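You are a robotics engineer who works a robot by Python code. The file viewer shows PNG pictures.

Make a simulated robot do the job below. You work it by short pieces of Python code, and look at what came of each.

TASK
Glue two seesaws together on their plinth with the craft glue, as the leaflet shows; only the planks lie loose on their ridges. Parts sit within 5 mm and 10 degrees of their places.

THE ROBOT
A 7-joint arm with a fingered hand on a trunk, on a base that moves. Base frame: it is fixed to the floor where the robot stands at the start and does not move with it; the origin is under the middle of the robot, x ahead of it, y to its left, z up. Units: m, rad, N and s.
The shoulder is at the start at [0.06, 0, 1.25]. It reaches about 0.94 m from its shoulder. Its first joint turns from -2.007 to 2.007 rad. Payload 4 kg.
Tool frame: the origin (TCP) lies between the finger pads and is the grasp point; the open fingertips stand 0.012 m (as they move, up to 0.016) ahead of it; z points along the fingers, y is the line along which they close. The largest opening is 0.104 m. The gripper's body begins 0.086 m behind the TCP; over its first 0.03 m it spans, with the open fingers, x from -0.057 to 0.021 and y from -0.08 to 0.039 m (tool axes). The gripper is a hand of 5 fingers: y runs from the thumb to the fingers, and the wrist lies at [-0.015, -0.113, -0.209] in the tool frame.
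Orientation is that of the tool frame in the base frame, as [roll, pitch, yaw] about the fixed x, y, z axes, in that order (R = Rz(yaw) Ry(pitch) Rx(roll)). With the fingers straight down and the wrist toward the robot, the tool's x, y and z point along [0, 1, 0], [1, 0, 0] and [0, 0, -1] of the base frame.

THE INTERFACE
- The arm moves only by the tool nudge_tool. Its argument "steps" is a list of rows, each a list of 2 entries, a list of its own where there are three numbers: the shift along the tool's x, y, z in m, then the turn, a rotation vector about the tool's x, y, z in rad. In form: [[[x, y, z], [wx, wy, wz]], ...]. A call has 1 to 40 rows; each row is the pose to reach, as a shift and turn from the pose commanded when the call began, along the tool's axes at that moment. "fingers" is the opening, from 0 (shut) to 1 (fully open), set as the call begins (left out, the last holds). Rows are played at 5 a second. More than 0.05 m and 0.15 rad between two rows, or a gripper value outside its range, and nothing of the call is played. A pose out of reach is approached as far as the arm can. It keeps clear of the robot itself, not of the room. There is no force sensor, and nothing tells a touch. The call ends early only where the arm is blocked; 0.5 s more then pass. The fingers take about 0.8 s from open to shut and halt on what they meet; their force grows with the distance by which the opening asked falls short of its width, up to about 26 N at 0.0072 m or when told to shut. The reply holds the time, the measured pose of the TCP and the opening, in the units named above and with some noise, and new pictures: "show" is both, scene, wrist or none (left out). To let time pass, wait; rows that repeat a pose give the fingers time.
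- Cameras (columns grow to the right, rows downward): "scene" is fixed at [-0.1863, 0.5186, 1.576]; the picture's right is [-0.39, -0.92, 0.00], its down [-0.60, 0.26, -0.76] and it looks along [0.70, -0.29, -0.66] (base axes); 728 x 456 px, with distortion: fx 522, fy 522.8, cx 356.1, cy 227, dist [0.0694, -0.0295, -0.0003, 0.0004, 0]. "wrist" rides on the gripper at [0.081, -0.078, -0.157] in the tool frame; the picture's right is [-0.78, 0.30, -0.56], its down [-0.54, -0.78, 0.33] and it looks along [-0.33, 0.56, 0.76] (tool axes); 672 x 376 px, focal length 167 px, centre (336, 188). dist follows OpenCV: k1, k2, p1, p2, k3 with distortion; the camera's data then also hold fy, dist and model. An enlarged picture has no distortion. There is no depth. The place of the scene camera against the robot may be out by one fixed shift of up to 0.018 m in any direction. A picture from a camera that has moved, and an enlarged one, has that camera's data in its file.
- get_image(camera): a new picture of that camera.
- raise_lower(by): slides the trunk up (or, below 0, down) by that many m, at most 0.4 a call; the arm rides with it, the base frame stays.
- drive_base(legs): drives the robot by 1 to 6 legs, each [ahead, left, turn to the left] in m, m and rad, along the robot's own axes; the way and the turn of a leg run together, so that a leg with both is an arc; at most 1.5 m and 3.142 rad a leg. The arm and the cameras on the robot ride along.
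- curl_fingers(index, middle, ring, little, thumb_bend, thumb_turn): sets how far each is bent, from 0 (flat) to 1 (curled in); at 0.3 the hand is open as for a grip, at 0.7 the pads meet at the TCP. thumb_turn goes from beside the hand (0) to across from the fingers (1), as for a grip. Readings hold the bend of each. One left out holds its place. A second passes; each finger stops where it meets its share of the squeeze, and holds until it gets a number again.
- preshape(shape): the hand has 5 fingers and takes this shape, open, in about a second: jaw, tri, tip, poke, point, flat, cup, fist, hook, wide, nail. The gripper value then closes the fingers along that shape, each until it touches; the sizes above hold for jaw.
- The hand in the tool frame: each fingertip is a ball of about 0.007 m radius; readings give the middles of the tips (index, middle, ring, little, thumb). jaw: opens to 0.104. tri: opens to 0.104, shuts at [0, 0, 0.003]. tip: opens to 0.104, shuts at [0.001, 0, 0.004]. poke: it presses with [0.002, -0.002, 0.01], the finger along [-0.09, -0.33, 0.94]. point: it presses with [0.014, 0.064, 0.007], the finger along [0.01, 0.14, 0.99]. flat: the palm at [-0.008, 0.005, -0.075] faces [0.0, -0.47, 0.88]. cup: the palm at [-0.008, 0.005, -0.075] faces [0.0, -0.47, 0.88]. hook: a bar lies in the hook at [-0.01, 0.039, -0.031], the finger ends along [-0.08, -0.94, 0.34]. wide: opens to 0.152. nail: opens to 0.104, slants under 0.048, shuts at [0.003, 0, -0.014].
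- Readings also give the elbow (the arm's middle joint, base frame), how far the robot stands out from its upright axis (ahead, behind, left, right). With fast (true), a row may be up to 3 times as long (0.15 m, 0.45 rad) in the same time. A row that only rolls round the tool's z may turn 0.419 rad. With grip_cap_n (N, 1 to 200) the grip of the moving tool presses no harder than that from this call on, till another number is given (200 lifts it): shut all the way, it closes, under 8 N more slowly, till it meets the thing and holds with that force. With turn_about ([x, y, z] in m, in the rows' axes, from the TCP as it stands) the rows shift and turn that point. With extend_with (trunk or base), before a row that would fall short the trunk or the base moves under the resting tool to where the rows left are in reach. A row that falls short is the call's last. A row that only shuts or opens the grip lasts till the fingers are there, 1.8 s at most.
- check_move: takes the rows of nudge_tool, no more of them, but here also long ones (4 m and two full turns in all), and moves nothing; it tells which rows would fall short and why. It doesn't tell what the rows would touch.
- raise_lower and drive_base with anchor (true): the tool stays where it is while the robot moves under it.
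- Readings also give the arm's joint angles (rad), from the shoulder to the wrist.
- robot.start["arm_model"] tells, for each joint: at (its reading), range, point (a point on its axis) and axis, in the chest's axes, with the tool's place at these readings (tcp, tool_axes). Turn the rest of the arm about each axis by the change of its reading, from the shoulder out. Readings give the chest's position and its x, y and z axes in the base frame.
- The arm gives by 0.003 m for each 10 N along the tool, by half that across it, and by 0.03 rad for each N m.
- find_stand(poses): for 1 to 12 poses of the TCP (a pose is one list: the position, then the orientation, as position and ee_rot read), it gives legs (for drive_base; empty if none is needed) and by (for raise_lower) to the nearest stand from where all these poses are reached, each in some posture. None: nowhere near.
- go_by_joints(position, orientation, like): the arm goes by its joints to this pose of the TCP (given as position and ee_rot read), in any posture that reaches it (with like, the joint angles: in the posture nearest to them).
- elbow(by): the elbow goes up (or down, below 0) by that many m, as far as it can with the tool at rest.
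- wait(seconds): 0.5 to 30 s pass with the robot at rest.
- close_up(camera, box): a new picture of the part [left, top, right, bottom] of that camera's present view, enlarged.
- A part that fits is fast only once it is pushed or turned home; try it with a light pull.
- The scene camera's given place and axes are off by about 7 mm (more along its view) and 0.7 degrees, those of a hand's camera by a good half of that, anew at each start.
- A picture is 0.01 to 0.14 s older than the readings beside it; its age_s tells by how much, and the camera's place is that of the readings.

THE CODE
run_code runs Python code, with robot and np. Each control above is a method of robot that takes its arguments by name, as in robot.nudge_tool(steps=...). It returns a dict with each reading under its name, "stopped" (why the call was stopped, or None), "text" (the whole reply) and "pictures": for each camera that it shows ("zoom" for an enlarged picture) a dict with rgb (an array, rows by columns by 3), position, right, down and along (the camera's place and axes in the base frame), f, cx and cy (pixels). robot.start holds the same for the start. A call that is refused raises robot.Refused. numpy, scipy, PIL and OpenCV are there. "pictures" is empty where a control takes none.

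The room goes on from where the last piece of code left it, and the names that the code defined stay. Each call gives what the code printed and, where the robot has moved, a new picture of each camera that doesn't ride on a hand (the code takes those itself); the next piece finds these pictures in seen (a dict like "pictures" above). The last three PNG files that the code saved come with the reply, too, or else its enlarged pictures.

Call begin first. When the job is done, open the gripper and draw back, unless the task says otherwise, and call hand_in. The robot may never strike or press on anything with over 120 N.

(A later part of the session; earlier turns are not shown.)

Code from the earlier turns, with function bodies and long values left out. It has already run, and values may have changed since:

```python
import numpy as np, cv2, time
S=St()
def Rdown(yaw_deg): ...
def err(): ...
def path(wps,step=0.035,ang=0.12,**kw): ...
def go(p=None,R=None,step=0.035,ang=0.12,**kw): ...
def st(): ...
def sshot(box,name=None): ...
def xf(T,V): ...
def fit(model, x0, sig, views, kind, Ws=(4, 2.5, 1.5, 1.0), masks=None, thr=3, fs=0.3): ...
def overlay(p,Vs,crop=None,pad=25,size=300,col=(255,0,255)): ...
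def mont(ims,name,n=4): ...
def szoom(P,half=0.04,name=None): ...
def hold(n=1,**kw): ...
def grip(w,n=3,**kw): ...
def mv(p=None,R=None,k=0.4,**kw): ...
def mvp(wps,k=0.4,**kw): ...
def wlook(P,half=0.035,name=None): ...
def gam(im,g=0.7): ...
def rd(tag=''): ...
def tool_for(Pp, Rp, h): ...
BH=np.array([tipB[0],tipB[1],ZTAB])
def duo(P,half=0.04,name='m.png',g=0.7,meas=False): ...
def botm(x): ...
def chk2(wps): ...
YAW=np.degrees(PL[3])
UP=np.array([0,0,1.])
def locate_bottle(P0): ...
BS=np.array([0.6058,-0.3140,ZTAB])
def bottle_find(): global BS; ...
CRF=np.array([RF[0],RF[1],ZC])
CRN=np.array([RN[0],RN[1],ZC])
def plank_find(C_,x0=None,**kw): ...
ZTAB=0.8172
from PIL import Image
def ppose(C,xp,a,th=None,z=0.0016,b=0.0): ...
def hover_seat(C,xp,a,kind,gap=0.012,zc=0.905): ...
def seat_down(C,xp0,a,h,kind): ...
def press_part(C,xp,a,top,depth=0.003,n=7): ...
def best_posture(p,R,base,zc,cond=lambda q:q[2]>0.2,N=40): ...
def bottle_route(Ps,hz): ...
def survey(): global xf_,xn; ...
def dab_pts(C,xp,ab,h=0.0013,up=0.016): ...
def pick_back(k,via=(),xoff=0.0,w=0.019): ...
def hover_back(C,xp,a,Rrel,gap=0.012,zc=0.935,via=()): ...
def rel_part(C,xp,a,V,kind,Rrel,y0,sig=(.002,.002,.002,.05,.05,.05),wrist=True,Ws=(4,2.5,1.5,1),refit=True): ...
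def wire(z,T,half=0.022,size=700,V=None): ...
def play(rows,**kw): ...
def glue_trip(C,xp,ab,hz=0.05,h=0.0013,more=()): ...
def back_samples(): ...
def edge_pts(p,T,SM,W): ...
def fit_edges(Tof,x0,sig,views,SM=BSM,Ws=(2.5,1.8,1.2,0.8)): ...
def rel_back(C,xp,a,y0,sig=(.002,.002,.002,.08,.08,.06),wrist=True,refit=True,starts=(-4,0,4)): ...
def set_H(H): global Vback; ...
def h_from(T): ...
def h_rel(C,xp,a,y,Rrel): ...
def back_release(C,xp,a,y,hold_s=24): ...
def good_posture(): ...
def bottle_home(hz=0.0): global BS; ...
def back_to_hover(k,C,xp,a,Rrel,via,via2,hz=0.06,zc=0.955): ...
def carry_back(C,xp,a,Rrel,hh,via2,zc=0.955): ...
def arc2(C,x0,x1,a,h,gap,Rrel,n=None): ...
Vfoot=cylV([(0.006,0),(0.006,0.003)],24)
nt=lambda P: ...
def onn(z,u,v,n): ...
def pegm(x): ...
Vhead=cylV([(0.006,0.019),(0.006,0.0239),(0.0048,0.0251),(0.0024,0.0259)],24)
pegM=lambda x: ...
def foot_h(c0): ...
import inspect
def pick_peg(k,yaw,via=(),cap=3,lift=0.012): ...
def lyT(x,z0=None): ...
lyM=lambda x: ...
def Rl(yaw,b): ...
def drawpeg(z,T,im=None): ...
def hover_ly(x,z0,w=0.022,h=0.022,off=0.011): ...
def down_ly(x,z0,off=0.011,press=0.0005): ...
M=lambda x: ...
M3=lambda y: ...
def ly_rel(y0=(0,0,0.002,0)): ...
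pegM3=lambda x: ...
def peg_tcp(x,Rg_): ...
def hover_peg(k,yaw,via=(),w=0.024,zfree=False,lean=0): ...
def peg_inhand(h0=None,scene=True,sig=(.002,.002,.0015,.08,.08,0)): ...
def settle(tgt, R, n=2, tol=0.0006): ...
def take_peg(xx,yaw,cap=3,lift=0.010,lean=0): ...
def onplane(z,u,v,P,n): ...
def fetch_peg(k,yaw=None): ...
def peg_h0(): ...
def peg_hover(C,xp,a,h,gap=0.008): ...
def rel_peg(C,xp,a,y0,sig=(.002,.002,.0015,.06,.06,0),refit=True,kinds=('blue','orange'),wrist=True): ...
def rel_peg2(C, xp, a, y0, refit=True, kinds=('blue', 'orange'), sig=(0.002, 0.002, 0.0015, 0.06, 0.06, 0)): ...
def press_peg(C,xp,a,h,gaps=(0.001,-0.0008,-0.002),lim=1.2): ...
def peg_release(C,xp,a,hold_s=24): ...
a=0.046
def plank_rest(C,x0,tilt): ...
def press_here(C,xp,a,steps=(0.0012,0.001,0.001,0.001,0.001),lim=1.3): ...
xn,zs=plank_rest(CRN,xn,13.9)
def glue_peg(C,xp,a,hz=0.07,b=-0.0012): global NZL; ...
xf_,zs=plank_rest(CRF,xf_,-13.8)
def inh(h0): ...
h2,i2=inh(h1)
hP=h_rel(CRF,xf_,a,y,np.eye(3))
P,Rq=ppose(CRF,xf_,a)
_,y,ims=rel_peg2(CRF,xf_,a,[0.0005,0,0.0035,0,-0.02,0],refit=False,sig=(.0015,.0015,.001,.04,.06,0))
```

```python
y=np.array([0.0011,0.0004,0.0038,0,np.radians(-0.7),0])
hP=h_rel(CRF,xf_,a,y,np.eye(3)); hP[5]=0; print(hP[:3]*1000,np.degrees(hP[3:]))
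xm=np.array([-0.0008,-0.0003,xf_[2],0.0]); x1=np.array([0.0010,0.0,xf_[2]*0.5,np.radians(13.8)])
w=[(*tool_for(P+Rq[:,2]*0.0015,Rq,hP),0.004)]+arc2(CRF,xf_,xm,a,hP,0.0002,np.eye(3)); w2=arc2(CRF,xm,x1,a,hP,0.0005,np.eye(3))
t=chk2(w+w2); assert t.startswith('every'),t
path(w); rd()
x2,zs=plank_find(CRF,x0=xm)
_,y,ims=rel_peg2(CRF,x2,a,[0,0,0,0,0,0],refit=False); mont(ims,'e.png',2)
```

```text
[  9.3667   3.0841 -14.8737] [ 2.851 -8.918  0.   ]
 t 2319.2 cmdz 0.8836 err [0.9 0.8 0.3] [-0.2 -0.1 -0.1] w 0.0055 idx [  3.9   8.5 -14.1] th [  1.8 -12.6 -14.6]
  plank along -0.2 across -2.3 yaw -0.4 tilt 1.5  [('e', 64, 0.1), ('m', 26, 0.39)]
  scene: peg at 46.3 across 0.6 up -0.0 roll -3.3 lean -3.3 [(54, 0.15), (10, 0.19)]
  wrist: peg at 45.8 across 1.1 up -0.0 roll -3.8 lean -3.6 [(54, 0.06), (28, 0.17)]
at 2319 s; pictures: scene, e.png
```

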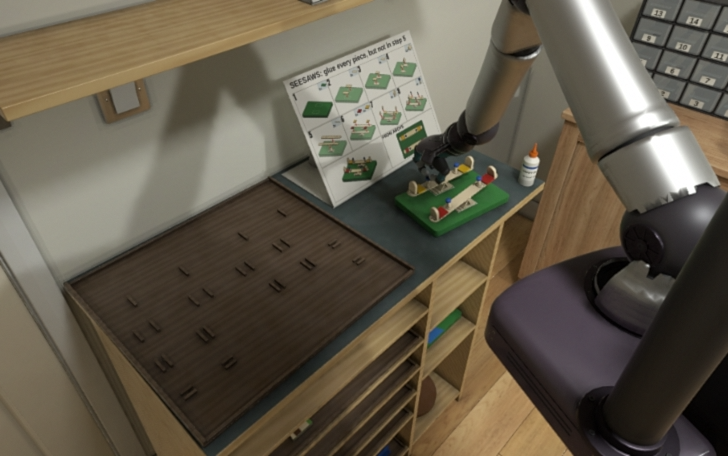

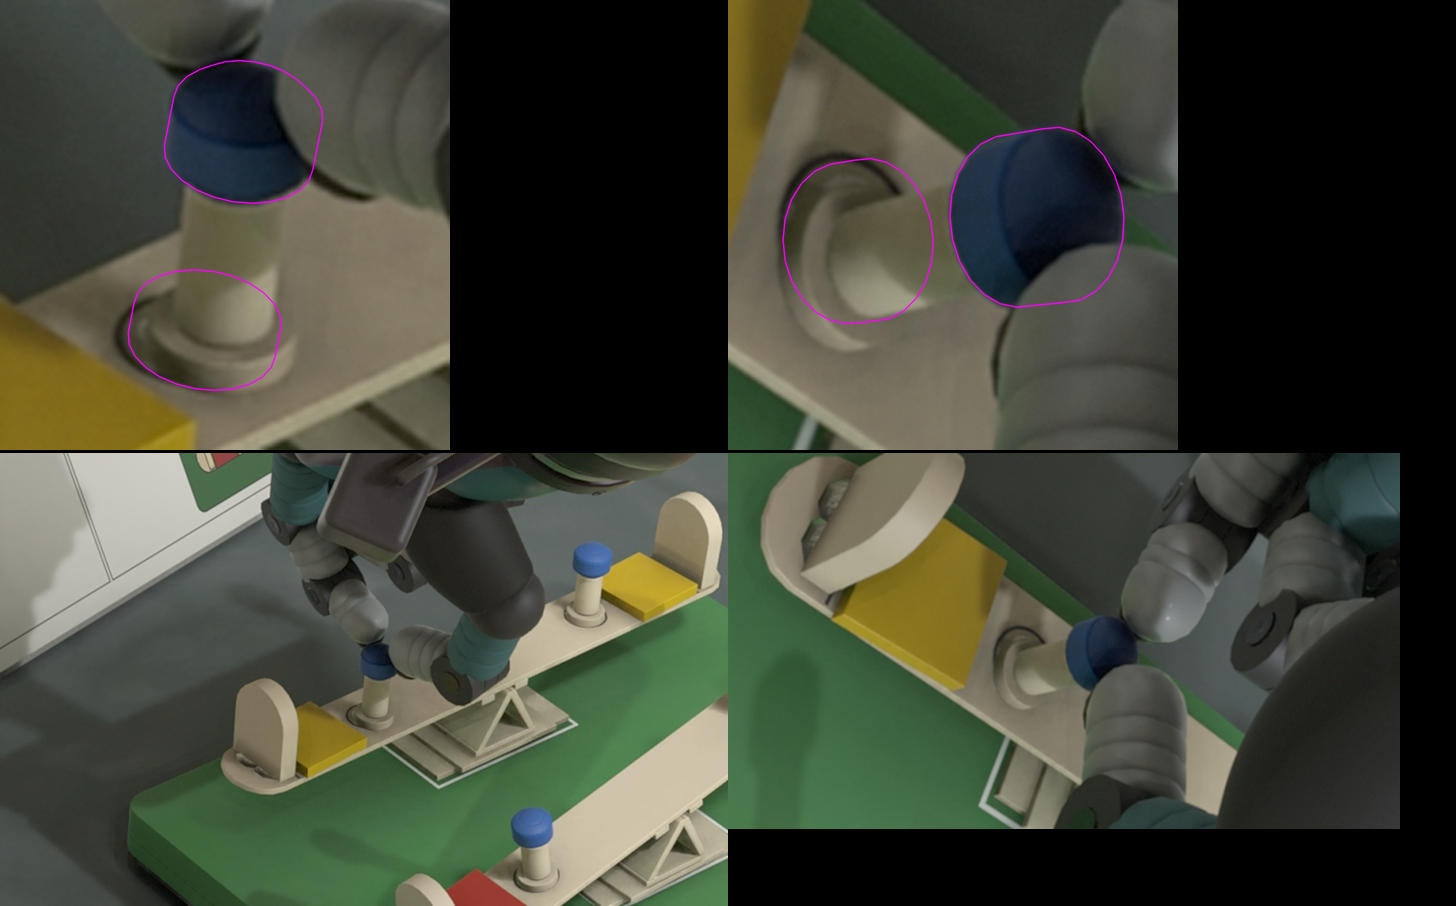

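```python
x1=np.array([0.0010,-0.0016,np.radians(0.8),np.radians(13.8)])
w2=arc2(CRF,xm,x1,a,hP,0.0003,np.eye(3)); path(w2[1:]); hold(1); rd()
x2,zs=plank_rest(CRF,[0.001,-0.002,0],13.8)
_,y,ims=rel_peg2(CRF,x2,a,[0,0.001,0,0,0,0],refit=False); mont(ims,'e.png',2)
```

```text
t 2321.8 cmdz 0.8740 err [0.5 1.4 1. ] [-0.4 -0.2 -0.1] w 0.0054 idx [  3.9   8.5 -14.1] th [  1.8 -12.6 -14.6]
  plank along 1.8 across -3.1 yaw 0.2 tilt 13.8  [('e', 66, 0.15), ('m', 30, 0.22)]
  scene: peg at 46.8 across -1.3 up 2.2 roll -10.6 lean 1.0 [(48, 0.09), (34, 0.21)]
  wrist: peg at 46.6 across 0.1 up 2.2 roll -7.9 lean 0.7 [(47, 0.1), (29, 0.17)]
at 2322 s; pictures: scene, e.png
```

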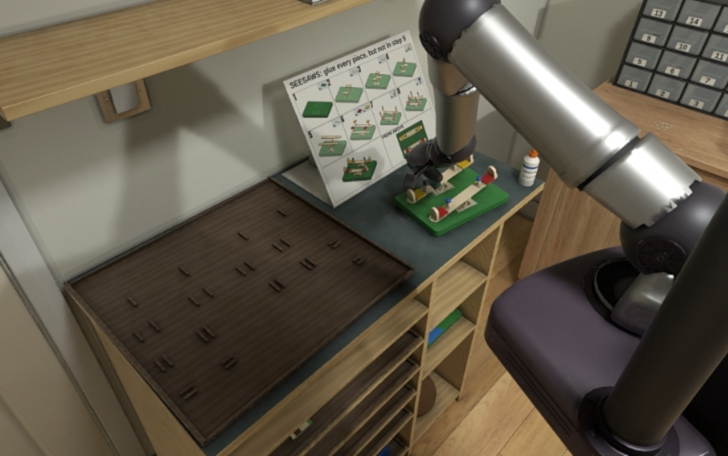

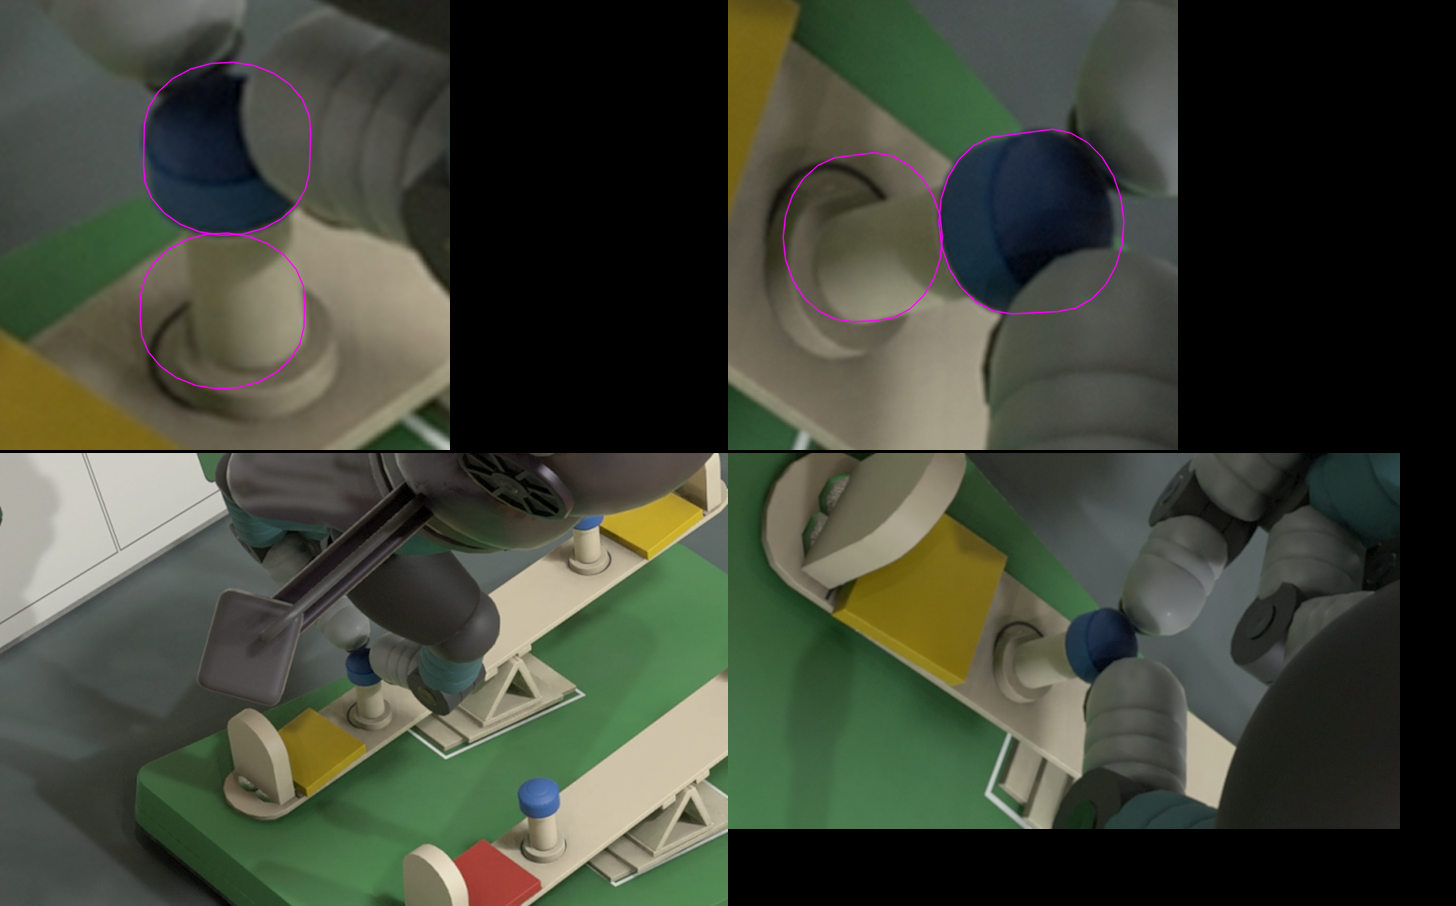

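```python
xf_=x2
press_here(CRF,xf_,a,steps=(0.001,0.001,0.001,0.001,0.001),lim=1.8)
x2,zs=plank_rest(CRF,xf_,13.9)
_,y,ims=rel_peg2(CRF,x2,a,[0.0005,0.002,0,0,0,0],refit=False,kinds=('blue',),sig=(.002,.002,0,0,0,0)); mont(ims,'e.png',2)
```

```text
e 1.1 t 2322.6 cmdz 0.8730 err [ 0.3 -1.1  1.4] [-0.4 -0.2 -0.1] w 0.0054 idx [  3.9   8.5 -14.1] th [  2.8 -12.3 -14.6]
e 2.1 t 2323.3 cmdz 0.8720 err [ 0.2 -0.5  2.3] [-0.3 -0.1 -0. ] w 0.0055 idx [  3.9   8.5 -14.1] th [  2.8 -12.3 -14.6]
since dab 41.30000000000018
  plank along 1.8 across -3.1 yaw 0.1 tilt 13.9  [('e', 66, 0.13), ('m', 30, 0.2)]
  scene: peg at 46.2 across 1.7 up 0.0 roll 0.2 lean 0.1 [(51, 0.12)]
  wrist: peg at 47.0 across 2.6 up 0.0 roll -0.4 lean 0.3 [(46, 0.06)]
at 2323 s; pictures: scene, e.png
```

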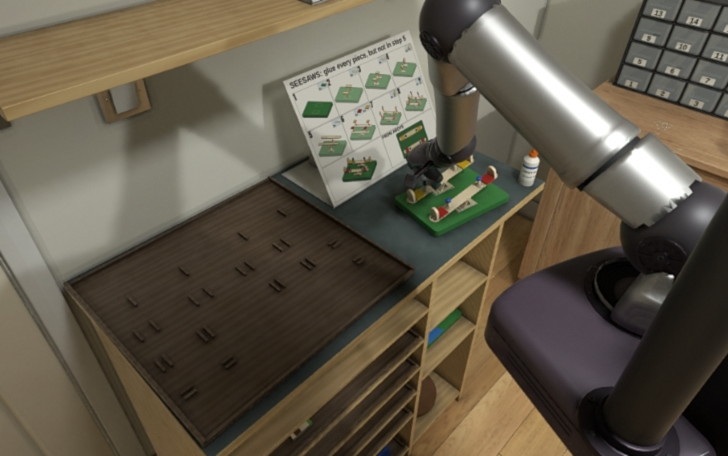

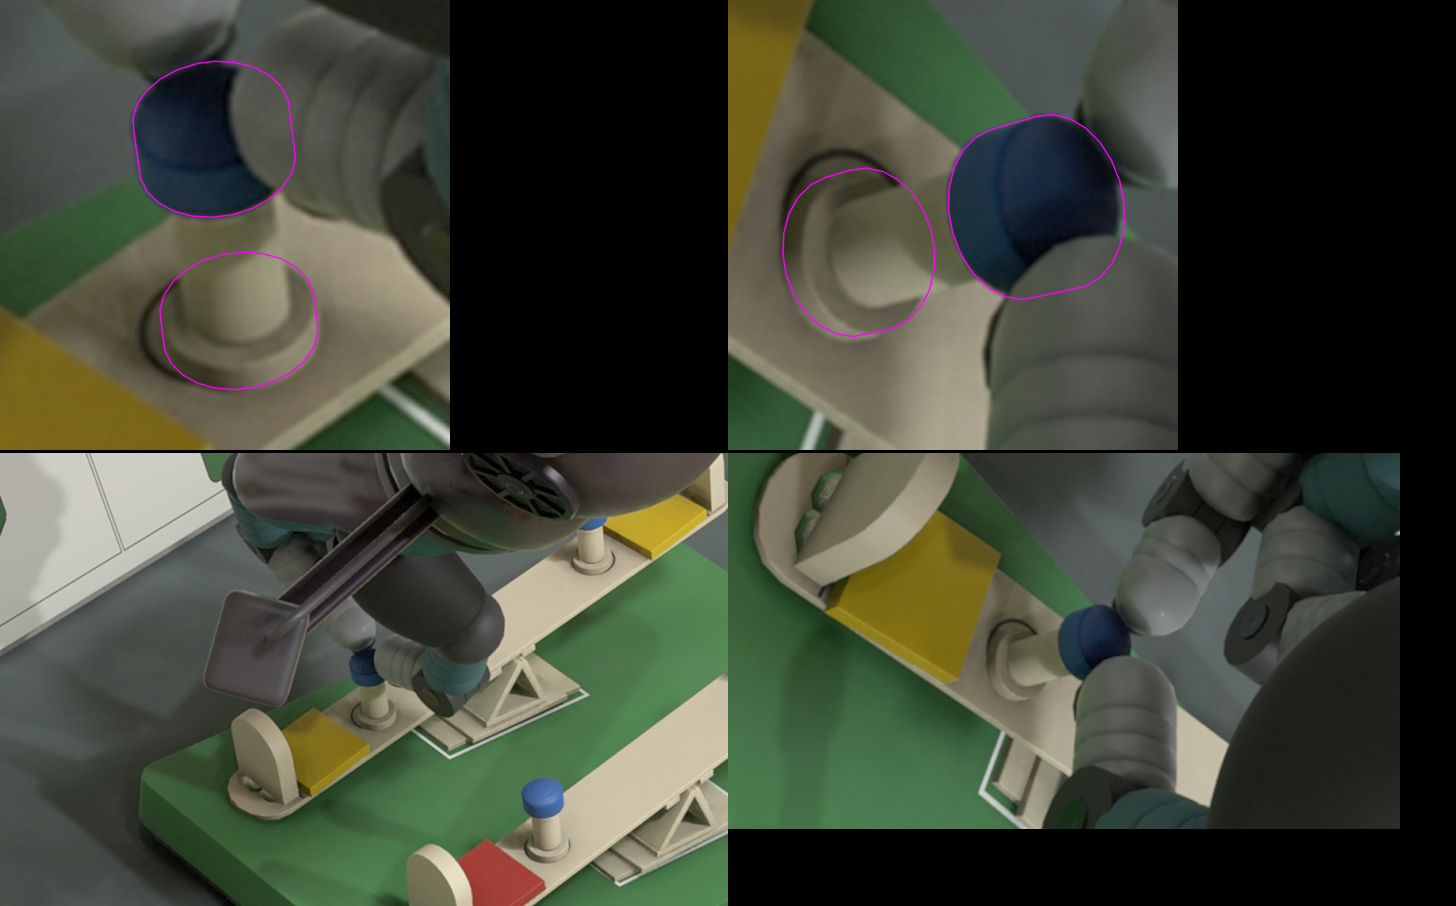

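```python
xf_=x2
P,Rq=ppose(CRF,xf_,a); nrm=Rq[:,2]
S.r=robot.wait(seconds=26); rd('held'); tlast=S.r['clock']
e=(np.array(S.r['position'])-S.p)@nrm
go(S.p+nrm*np.clip(e-0.0005,0,0.002)); grip(0.013,3); grip(0.022,2); rd('open')
_,y,ims=rel_peg2(CRF,xf_,a,[0.0005,0.002,0,0,0,0],refit=False,kinds=('blue',),sig=(.002,.002,0,0,0,0)); mont(ims,'e.png',2)
```

```text
held t 2349.3 cmdz 0.8720 err [ 0.2 -0.7  2. ] [-0.3 -0.1 -0.2] w 0.0056 idx [  3.9   8.5 -14.1] th [  2.8 -12.3 -14.6]
open t 2352.0 cmdz 0.8732 err [-0.1 -0.5 -0.5] [-0.3 -0.1 -0. ] w 0.0223 idx [  1.4  19.1 -13.9] th [  1.8 -19.5 -14.7]
  scene: peg at 46.6 across 1.9 up 0.0 roll 0.4 lean -0.1 [(80, 0.09)]
  wrist: peg at 45.1 across 1.0 up 0.0 roll 0.3 lean -0.2 [(80, 0.05)]
at 2352 s; pictures: scene, e.png
```

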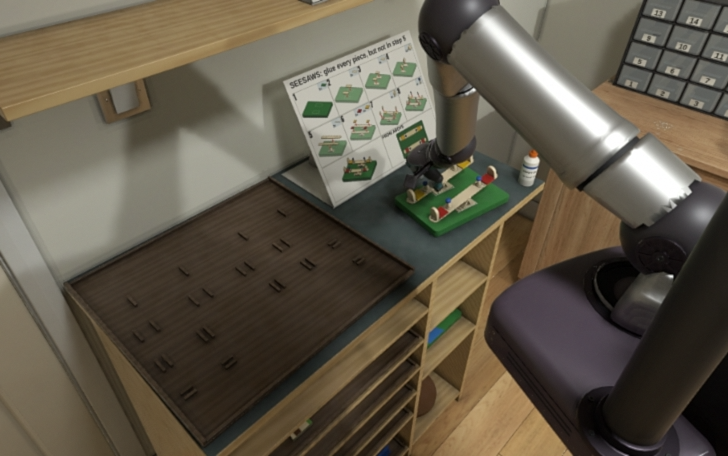

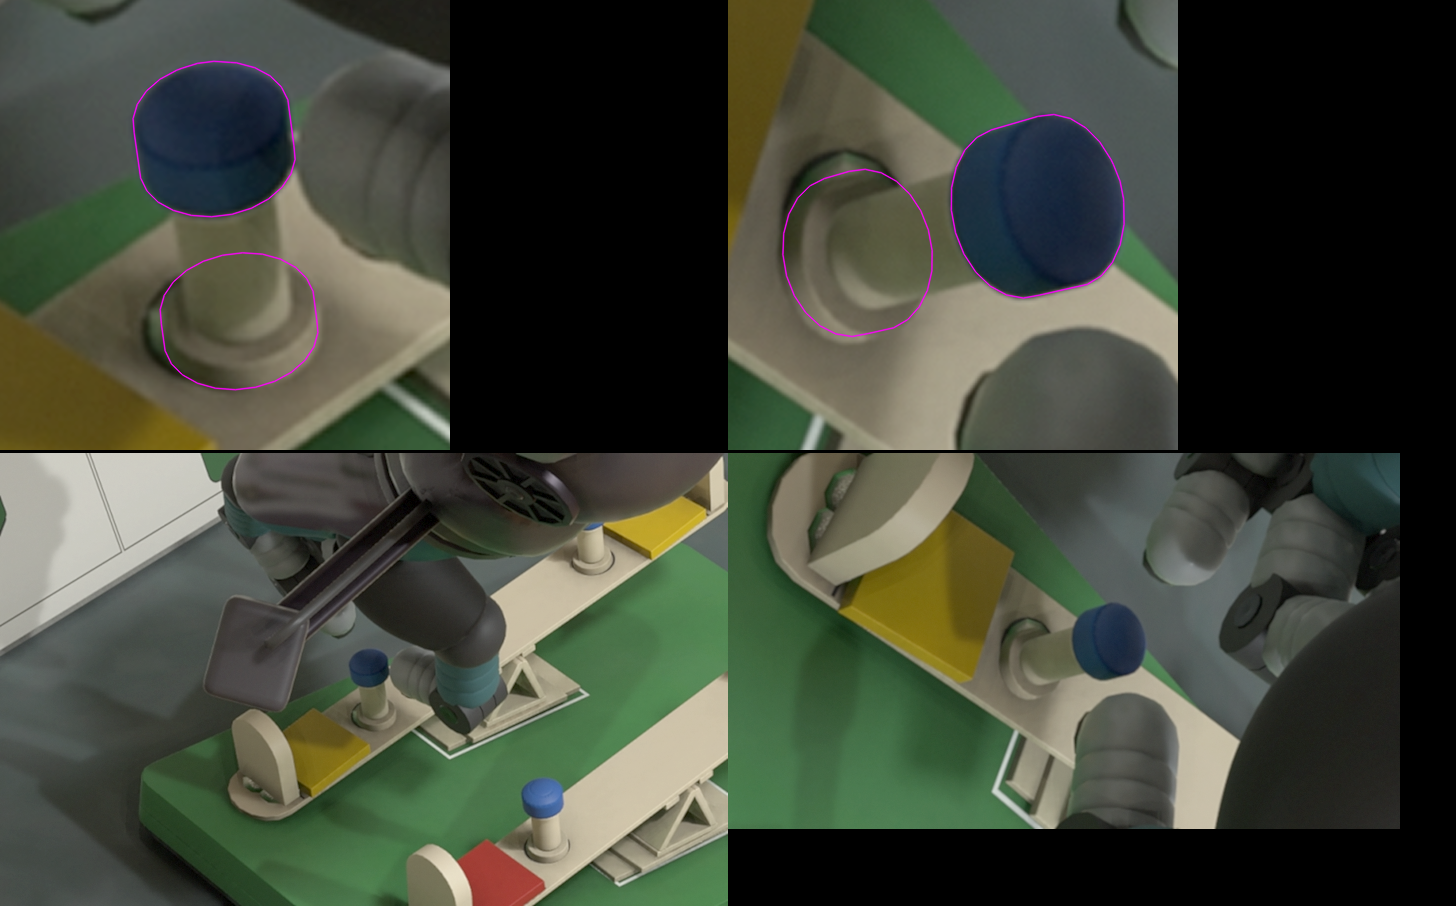

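```python
mvp([(S.p+nrm*0.014,S.R,0.01),(S.p+nrm*0.014+UP*0.08,S.R)])
good_posture()
xn,zs=plank_rest(CRN,xn,13.9); xf_,zf=plank_rest(CRF,xf_,13.9)
z=sshot([300,60,580,236],None)
s0=robot.start['pictures']['scene']['rgb']
i0=cv2.resize(s0[60:236,300:580],(728,457),interpolation=cv2.INTER_CUBIC)
mont([gam(i0),gam(z['rgb'])],'e.png',2)
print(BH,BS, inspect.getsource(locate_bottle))
```

```text
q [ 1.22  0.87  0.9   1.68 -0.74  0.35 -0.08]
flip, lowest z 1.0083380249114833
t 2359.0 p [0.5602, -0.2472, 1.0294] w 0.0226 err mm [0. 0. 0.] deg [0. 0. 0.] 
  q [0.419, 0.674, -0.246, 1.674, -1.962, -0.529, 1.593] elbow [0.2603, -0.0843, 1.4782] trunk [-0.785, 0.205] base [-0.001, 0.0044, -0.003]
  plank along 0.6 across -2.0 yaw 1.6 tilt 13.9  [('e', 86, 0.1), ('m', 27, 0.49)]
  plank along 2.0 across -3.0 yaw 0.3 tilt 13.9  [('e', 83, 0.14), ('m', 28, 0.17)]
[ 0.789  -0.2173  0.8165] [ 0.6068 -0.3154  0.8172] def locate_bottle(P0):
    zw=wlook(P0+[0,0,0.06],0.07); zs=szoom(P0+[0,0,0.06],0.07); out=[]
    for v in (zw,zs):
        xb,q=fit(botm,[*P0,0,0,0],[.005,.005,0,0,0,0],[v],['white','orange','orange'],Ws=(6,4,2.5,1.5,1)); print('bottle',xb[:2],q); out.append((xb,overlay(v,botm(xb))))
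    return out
at 2359 s; pictures: scene, e.png
```

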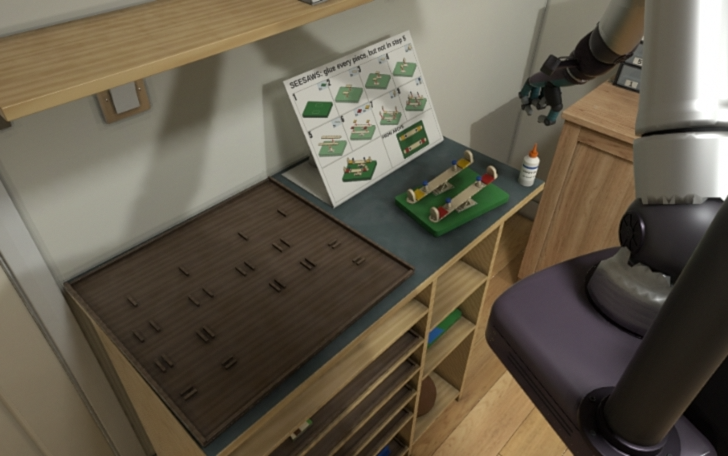

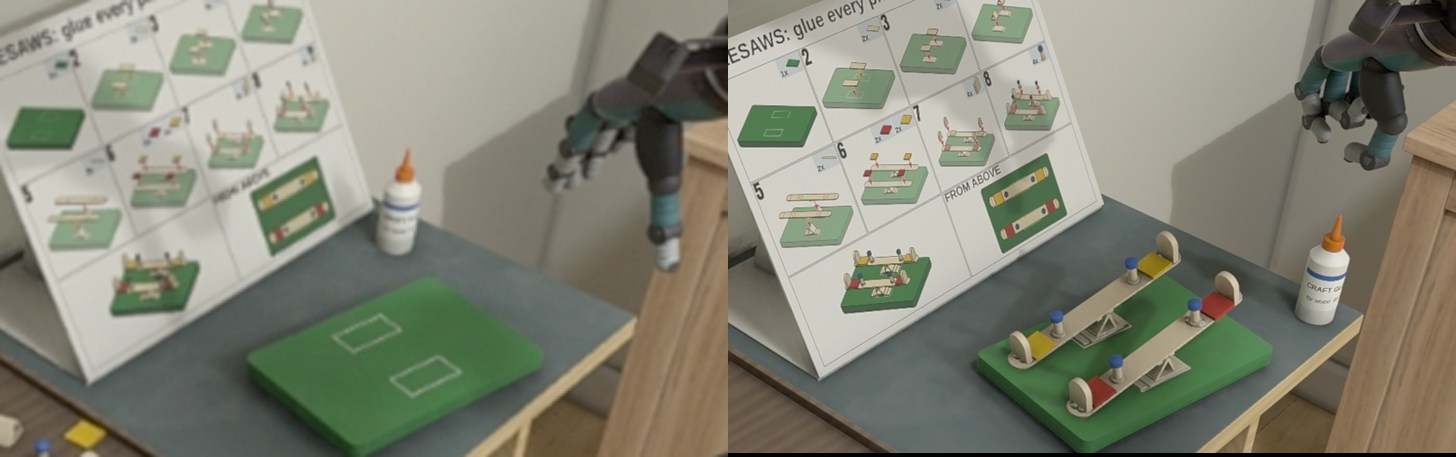

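```python
import os,glob
fs=sorted(glob.glob('*_zoom.png'),key=lambda f:int(f.split('_')[0])); print(len(fs),fs[:80]); print(os.getcwd()); print([f for f in os.listdir('.') if not f[0].isdigit()][:80])
al=sorted([f for f in os.listdir('.') if f[0].isdigit()],key=lambda f:int(f.split('_')[0])); print(al[:60])
```

```text
0 []
/workdir/runs/start0
['l1.png', 's3.png', 'p1.png', 's5.png', 'now.json', '.link', 's0.png', 'w2.png', 'leaf.png', 't0.png', 'l2.png', '.new', 'a.png', 'l3.png', 'p2.png', 's4.png', 'c0.png', 't4.png', '.mark', 'o0.png', 'c2.png', 'd2.png', 'w.png', 'tmp.jpg', 't3.png', '.shown', 's2.png', 'n.png', 's1.png', 'o1.png', 'l0.png', 'e.png', 'p0.png', 't2.png', 'sh.png', 'printed.txt', 'l4.png', 'c1.png', 'c3.png', 'b0.png', 't5.png', 'w0.png', 'pics', 'l5.png', 'd1.png', 'o.png', 't1.png', 'b1.png', 'w1.png', 'sh2.png', 'm.png', 'b.png']
[]
at 2359 s; pictures: none, as the robot has not moved
```

```python
ims=[]
for f in ('b0.png','b1.png','s0.png','s1.png','s2.png','s3.png'):
    im=np.array(Image.open(f).convert('RGB')); print(f,im.shape); s=min(600/im.shape[1],380/im.shape[0]); ims.append(cv2.resize(im,None,fx=s,fy=s,interpolation=cv2.INTER_AREA))
mont(ims,'e.png',3)
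```

```text
b0.png (453, 728, 3)
b1.png (453, 728, 3)
s0.png (376, 672, 3)
s1.png (376, 672, 3)
s2.png (376, 672, 3)
s3.png (376, 672, 3)
at 2359 s; pictures: e.png
```

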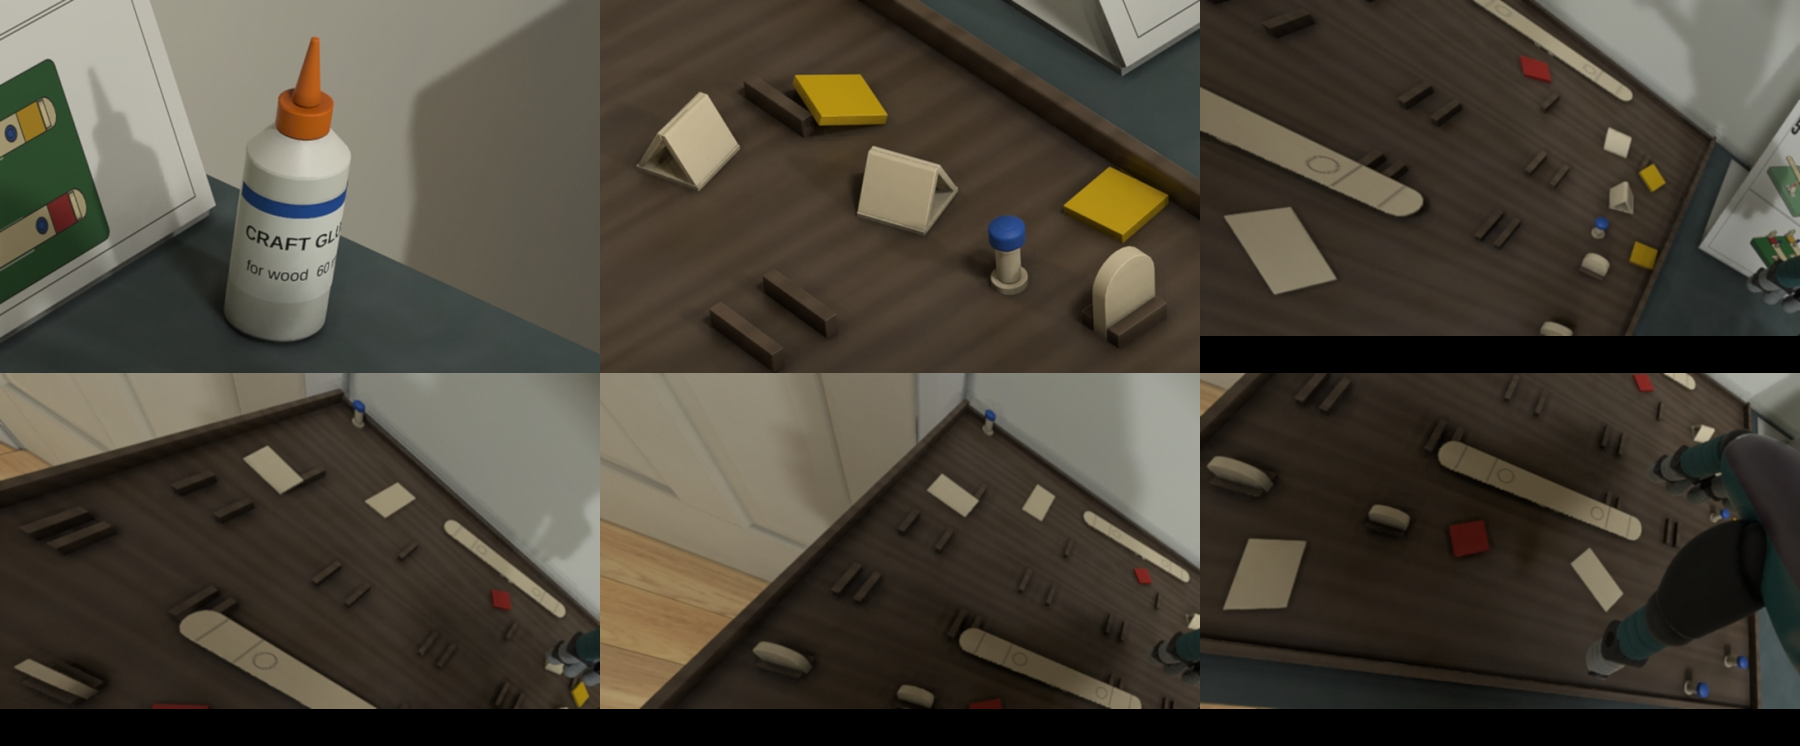

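```python
bottle_find()
Rb=Rdown(8); pb=np.array([BS[0],BS[1],0.8725]); Rh=Rdown(14); ph=np.array([BH[0],BH[1],0.8725])
t=chk2([(pb+UP*0.1,Rb),(pb,Rb),(pb+UP*0.03,Rb),(ph+UP*0.03,Rh),(ph,Rh),(ph+UP*0.11,Rh)]); print(t[:200]); assert t.startswith('every')
mvp([(pb+UP*0.1,Rb),(pb+UP*0.045,Rb,0.02)],fingers=0.064/0.104); mv(); rd()
o=locate_bottle(BS.copy())
zw,zs=duo(BS+UP*0.07,0.06,'d1.png')
```

```text
bottle [ 0.6055 -0.3159] [(70, 0.21), (70, 0.24), (71, 0.16)]
bottle [ 0.6066 -0.3187] [(60, 0.24), (70, 0.31), (73, 0.08)]
edge gap 0.03453304674902796
every row is in reach
 t 2365.5 cmdz 0.9171 err [ 0.4 -0.1 -0.4] [-0.2 -0.   0.1] w 0.0634 idx [ 8.4 38.9  4.1] th [  0.4 -39.3   2.3]
bottle [ 0.6059 -0.3171] [(67, 0.3), (59, 0.21), (63, 0.17)]
bottle [ 0.6066 -0.3187] [(61, 0.28), (70, 0.33), (66, 0.1)]
at 2366 s; pictures: scene, d1.png
```

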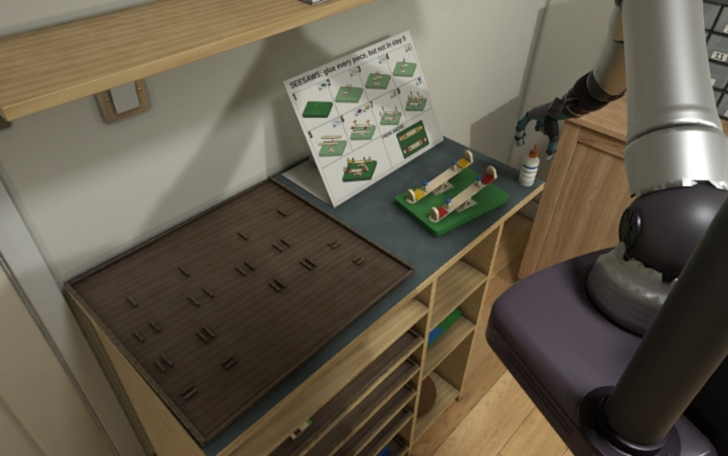

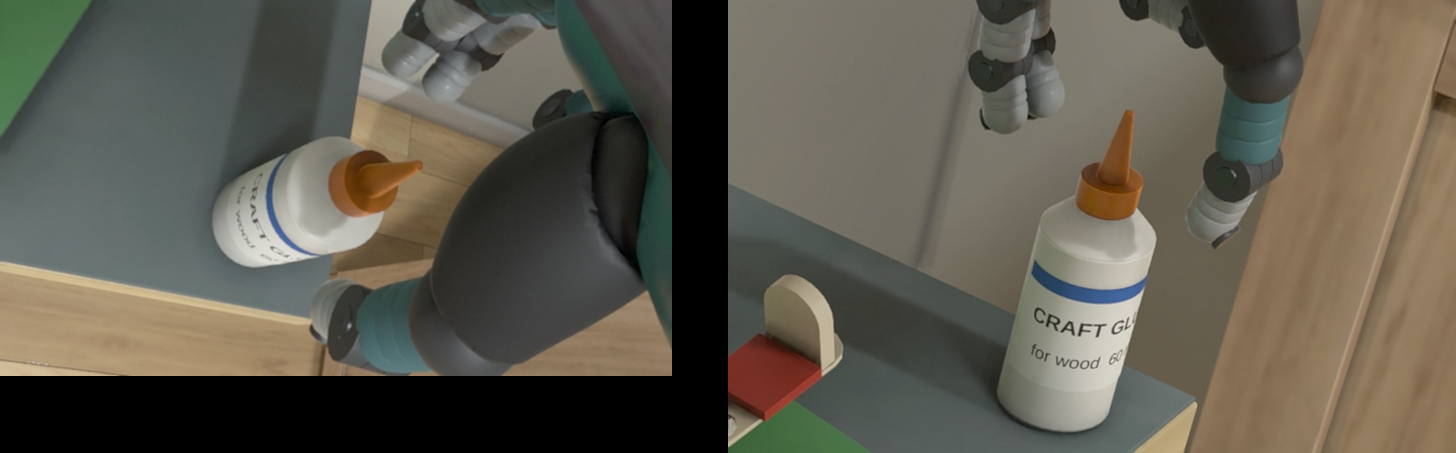

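```python
BS=np.array([0.6058,-0.3168,ZTAB]); pb=np.array([BS[0],BS[1],0.8725]); Rh=Rdown(16)
mv(pb,Rb,step=0.012); rd()
grip(0.046,1); hold(3,fingers=0.0,grip_cap_n=6); hold(2); rd('shut')
assert 0.024<S.r['gripper_width']<0.038
go(S.p+UP*0.015,step=0.006); hold(1); rd('up')
zw,zs=duo(BS+UP*0.07,0.06,'d1.png')
```

```text
t 2366.9 cmdz 0.8729 err [-0.8  0.4  0.7] [ 0.1 -0.   0.2] w 0.0634 idx [ 8.4 38.9  4.1] th [  0.4 -39.3   2.3]
shut t 2370.6 cmdz 0.8729 err [-0.9  0.3  0.5] [ 0.1 -0.   0.2] w 0.03 idx [ 9.1 20.8  3.5] th [  0.2 -23.5   3.2]
up t 2372.0 cmdz 0.8879 err [ 1.2 -0.8 -0.4] [ 0.1 -0.   0.2] w 0.03 idx [ 9.1 20.8  3.5] th [  0.2 -23.5   3.2]
at 2372 s; pictures: scene, d1.png
```

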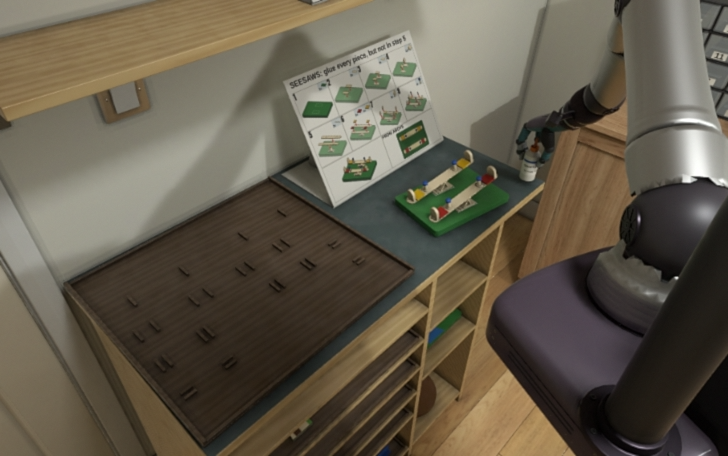

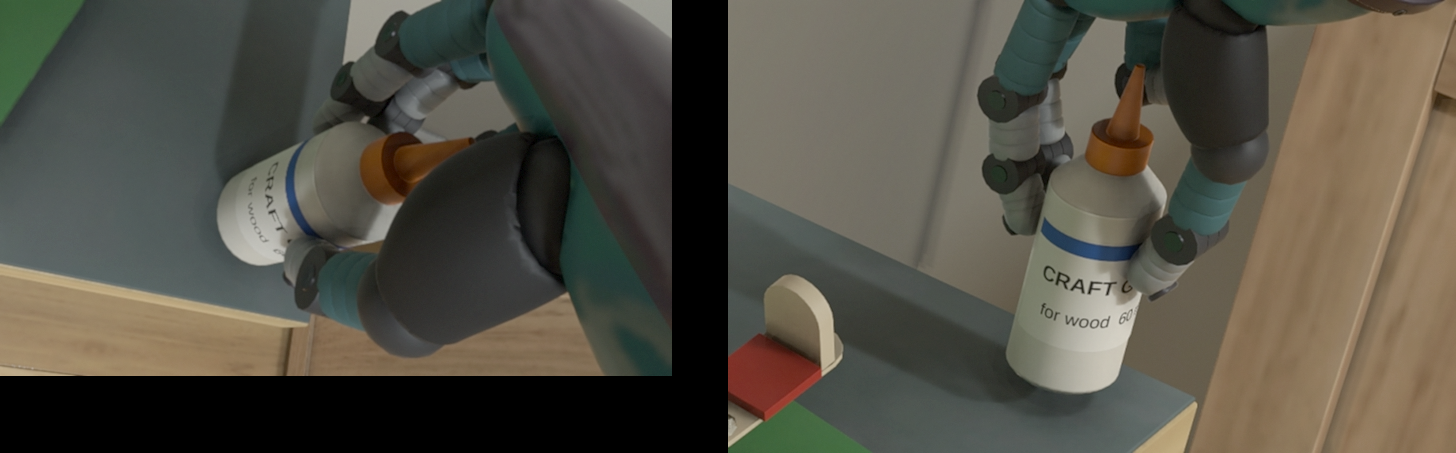

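```python
mvp([(pb+UP*0.03,Rb),([0.71,-0.27,0.9025],Rdown(12)),(ph+UP*0.03,Rh),(ph+UP*0.008,Rh,0.012)],step=0.03); mv()
for dz in (0.003,0.0,-0.0015,-0.003):
    go(ph+UP*dz,Rh,step=0.004); hold(1); rd(dz)
    if err()[0][2]>1.3 and dz<0.001: break
zs=szoom(BH+UP*0.06,0.06); Image.fromarray(gam(zs['rgb'])).save('e.png')
```

```text
0.003 t 2376.7 cmdz 0.8755 err [-0.7  0.6  0.4] [-0.1  0.3 -0.1] w 0.0286 idx [ 9.1 20.8  3.5] th [  0.2 -23.5   3.2]
0.0 t 2377.6 cmdz 0.8725 err [ 0.4 -0.6  1.6] [-0.1  0.3 -0.1] w 0.0292 idx [ 9.1 20.8  3.5] th [  0.2 -23.5   3.2]
at 2378 s; pictures: scene, e.png
```

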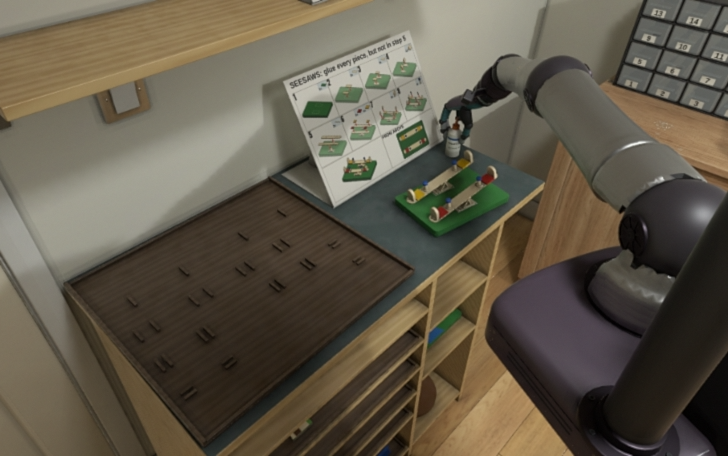

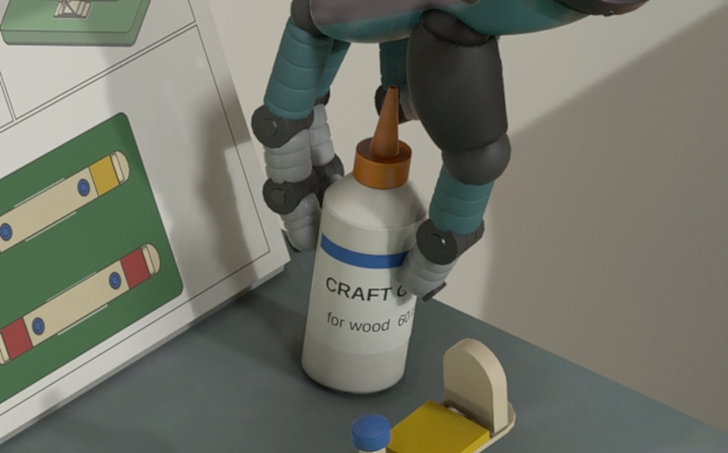

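```python
go(S.p+UP*0.0008); grip(0.044,3); grip(0.058,2); rd('open')
zs=szoom(BH+UP*0.06,0.06); i1=gam(zs['rgb'])
t=chk2([(S.p+UP*0.09,Rh),([0.7,-0.2,0.99],Rh)]); assert t.startswith('every'),t
mvp([(S.p+UP*0.09,Rh,0.02),([0.7,-0.2,0.99],Rh)]); 
zs=szoom(BH+UP*0.06,0.06)
xb,q=fit(botm,[*BH,0,0,0],[.005,.005,0,0,0,0],[zs],['white','orange','orange'],Ws=(6,4,2.5,1.5,1)); print('bottle',xb[:2],BH,q)
mont([i1,gam(zs['rgb']),gam(np.array(Image.open('b0.png').convert('RGB')))],'e.png',2)
```

```text
open t 2380.3 cmdz 0.8733 err [ 0.4 -0.5  1.2] [-0.1  0.3 -0.1] w 0.0572 idx [ 9.  35.8  4.1] th [ -0.3 -37.5   3.8]
bottle [ 0.7925 -0.2217] [ 0.789  -0.2173  0.8165] [(45, 0.22), (70, 0.28), (74, 0.13)]
at 2383 s; pictures: scene, e.png
```

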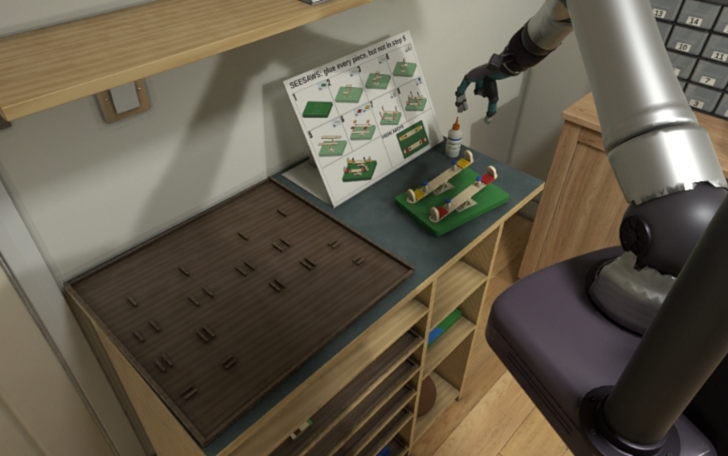

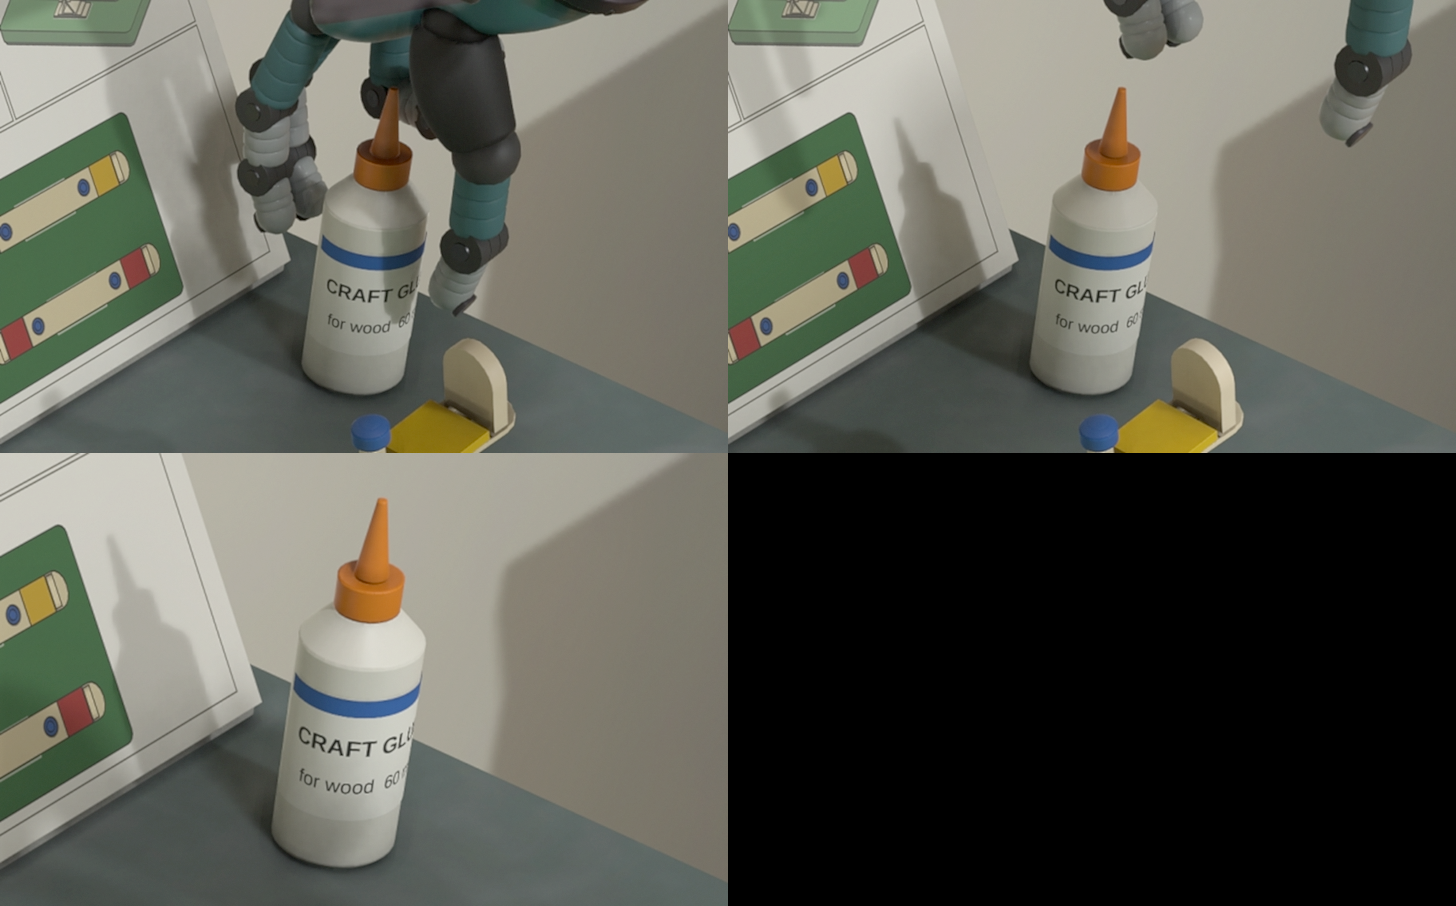

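```python
mvp([([0.62,-0.12,0.99],Rdown(YAW))],step=0.04); S.r=robot.preshape(shape='nail'); grip(0.024,2)
for i in range(4): S.r=robot.wait(seconds=30)
xf_,zf=plank_rest(CRF,xf_,13.9); xn,zs=plank_rest(CRN,xn,13.9)
HH=np.array([0.0027,0.0015,-0.0152,0,0,0])
def handle_hover(C,xp,a,b=0.0,gap=0.016):
    P,Rq=ppose(C,xp,a,b=b); pt,Rt=tool_for(P+Rq[:,2]*gap,Rq,HH)
    w=[([pt[0],pt[1],0.96],Rt),(pt,Rt,0.016)]
    t=chk2(w); assert t.startswith('every'),t
    mvp(w,step=0.04,ang=0.14,fingers=0.024/0.104); mv(); rd()
    zw=wlook(P+Rq[:,2]*0.013,0.025)
    m=lambda y:[xf((P+Rq@[y[0],y[1],0],Rq),Vhead)]
    y,q=fit(m,[0,0],[.003,.003],[zw],['blue'],Ws=(5,3,2,1),thr=2); print('peg by wrist',(y*1000).round(1),q)
    return P+Rq@[y[0],y[1],0],Rq,overlay(zw,m(y)+[xf((P+Rq@[y[0],y[1],0],Rq),Vfoot)],size=400)
a=0.046
Pg,Rq,im=handle_hover(CRF,xf_,a,b=0.0018); st()
mont([im,gam(szoom(Pg,0.04)['rgb'])],'e.png',2)
```

```text
plank along 2.0 across -3.0 yaw 0.3 tilt 13.9  [('e', 84, 0.14), ('m', 27, 0.2)]
  plank along 0.5 across -2.0 yaw 1.6 tilt 13.9  [('e', 88, 0.1), ('m', 27, 0.5)]
 t 2510.3 cmdz 0.8875 err [ 0.3 -0.2  0.4] [-0.  -0.1 -0. ] w 0.0241 idx [  2.2  18.7 -13.6] th [  2.2 -19.2 -15.3]
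peg by wrist [-1.  0.] [(80, 0.08)]
t 2510.3 p [0.6376, -0.044, 0.8879] w 0.0241 err mm [ 0.3 -0.2  0.4] deg [-0.03 -0.12 -0.02] 
  q [-0.304, 1.052, -0.497, 1.669, -0.817, -0.325, 0.791] elbow [0.3533, 0.0923, 1.3815] trunk [-0.785, 0.205] base [-0.0009, 0.0044, -0.003]
at 2510 s; pictures: scene, e.png
```

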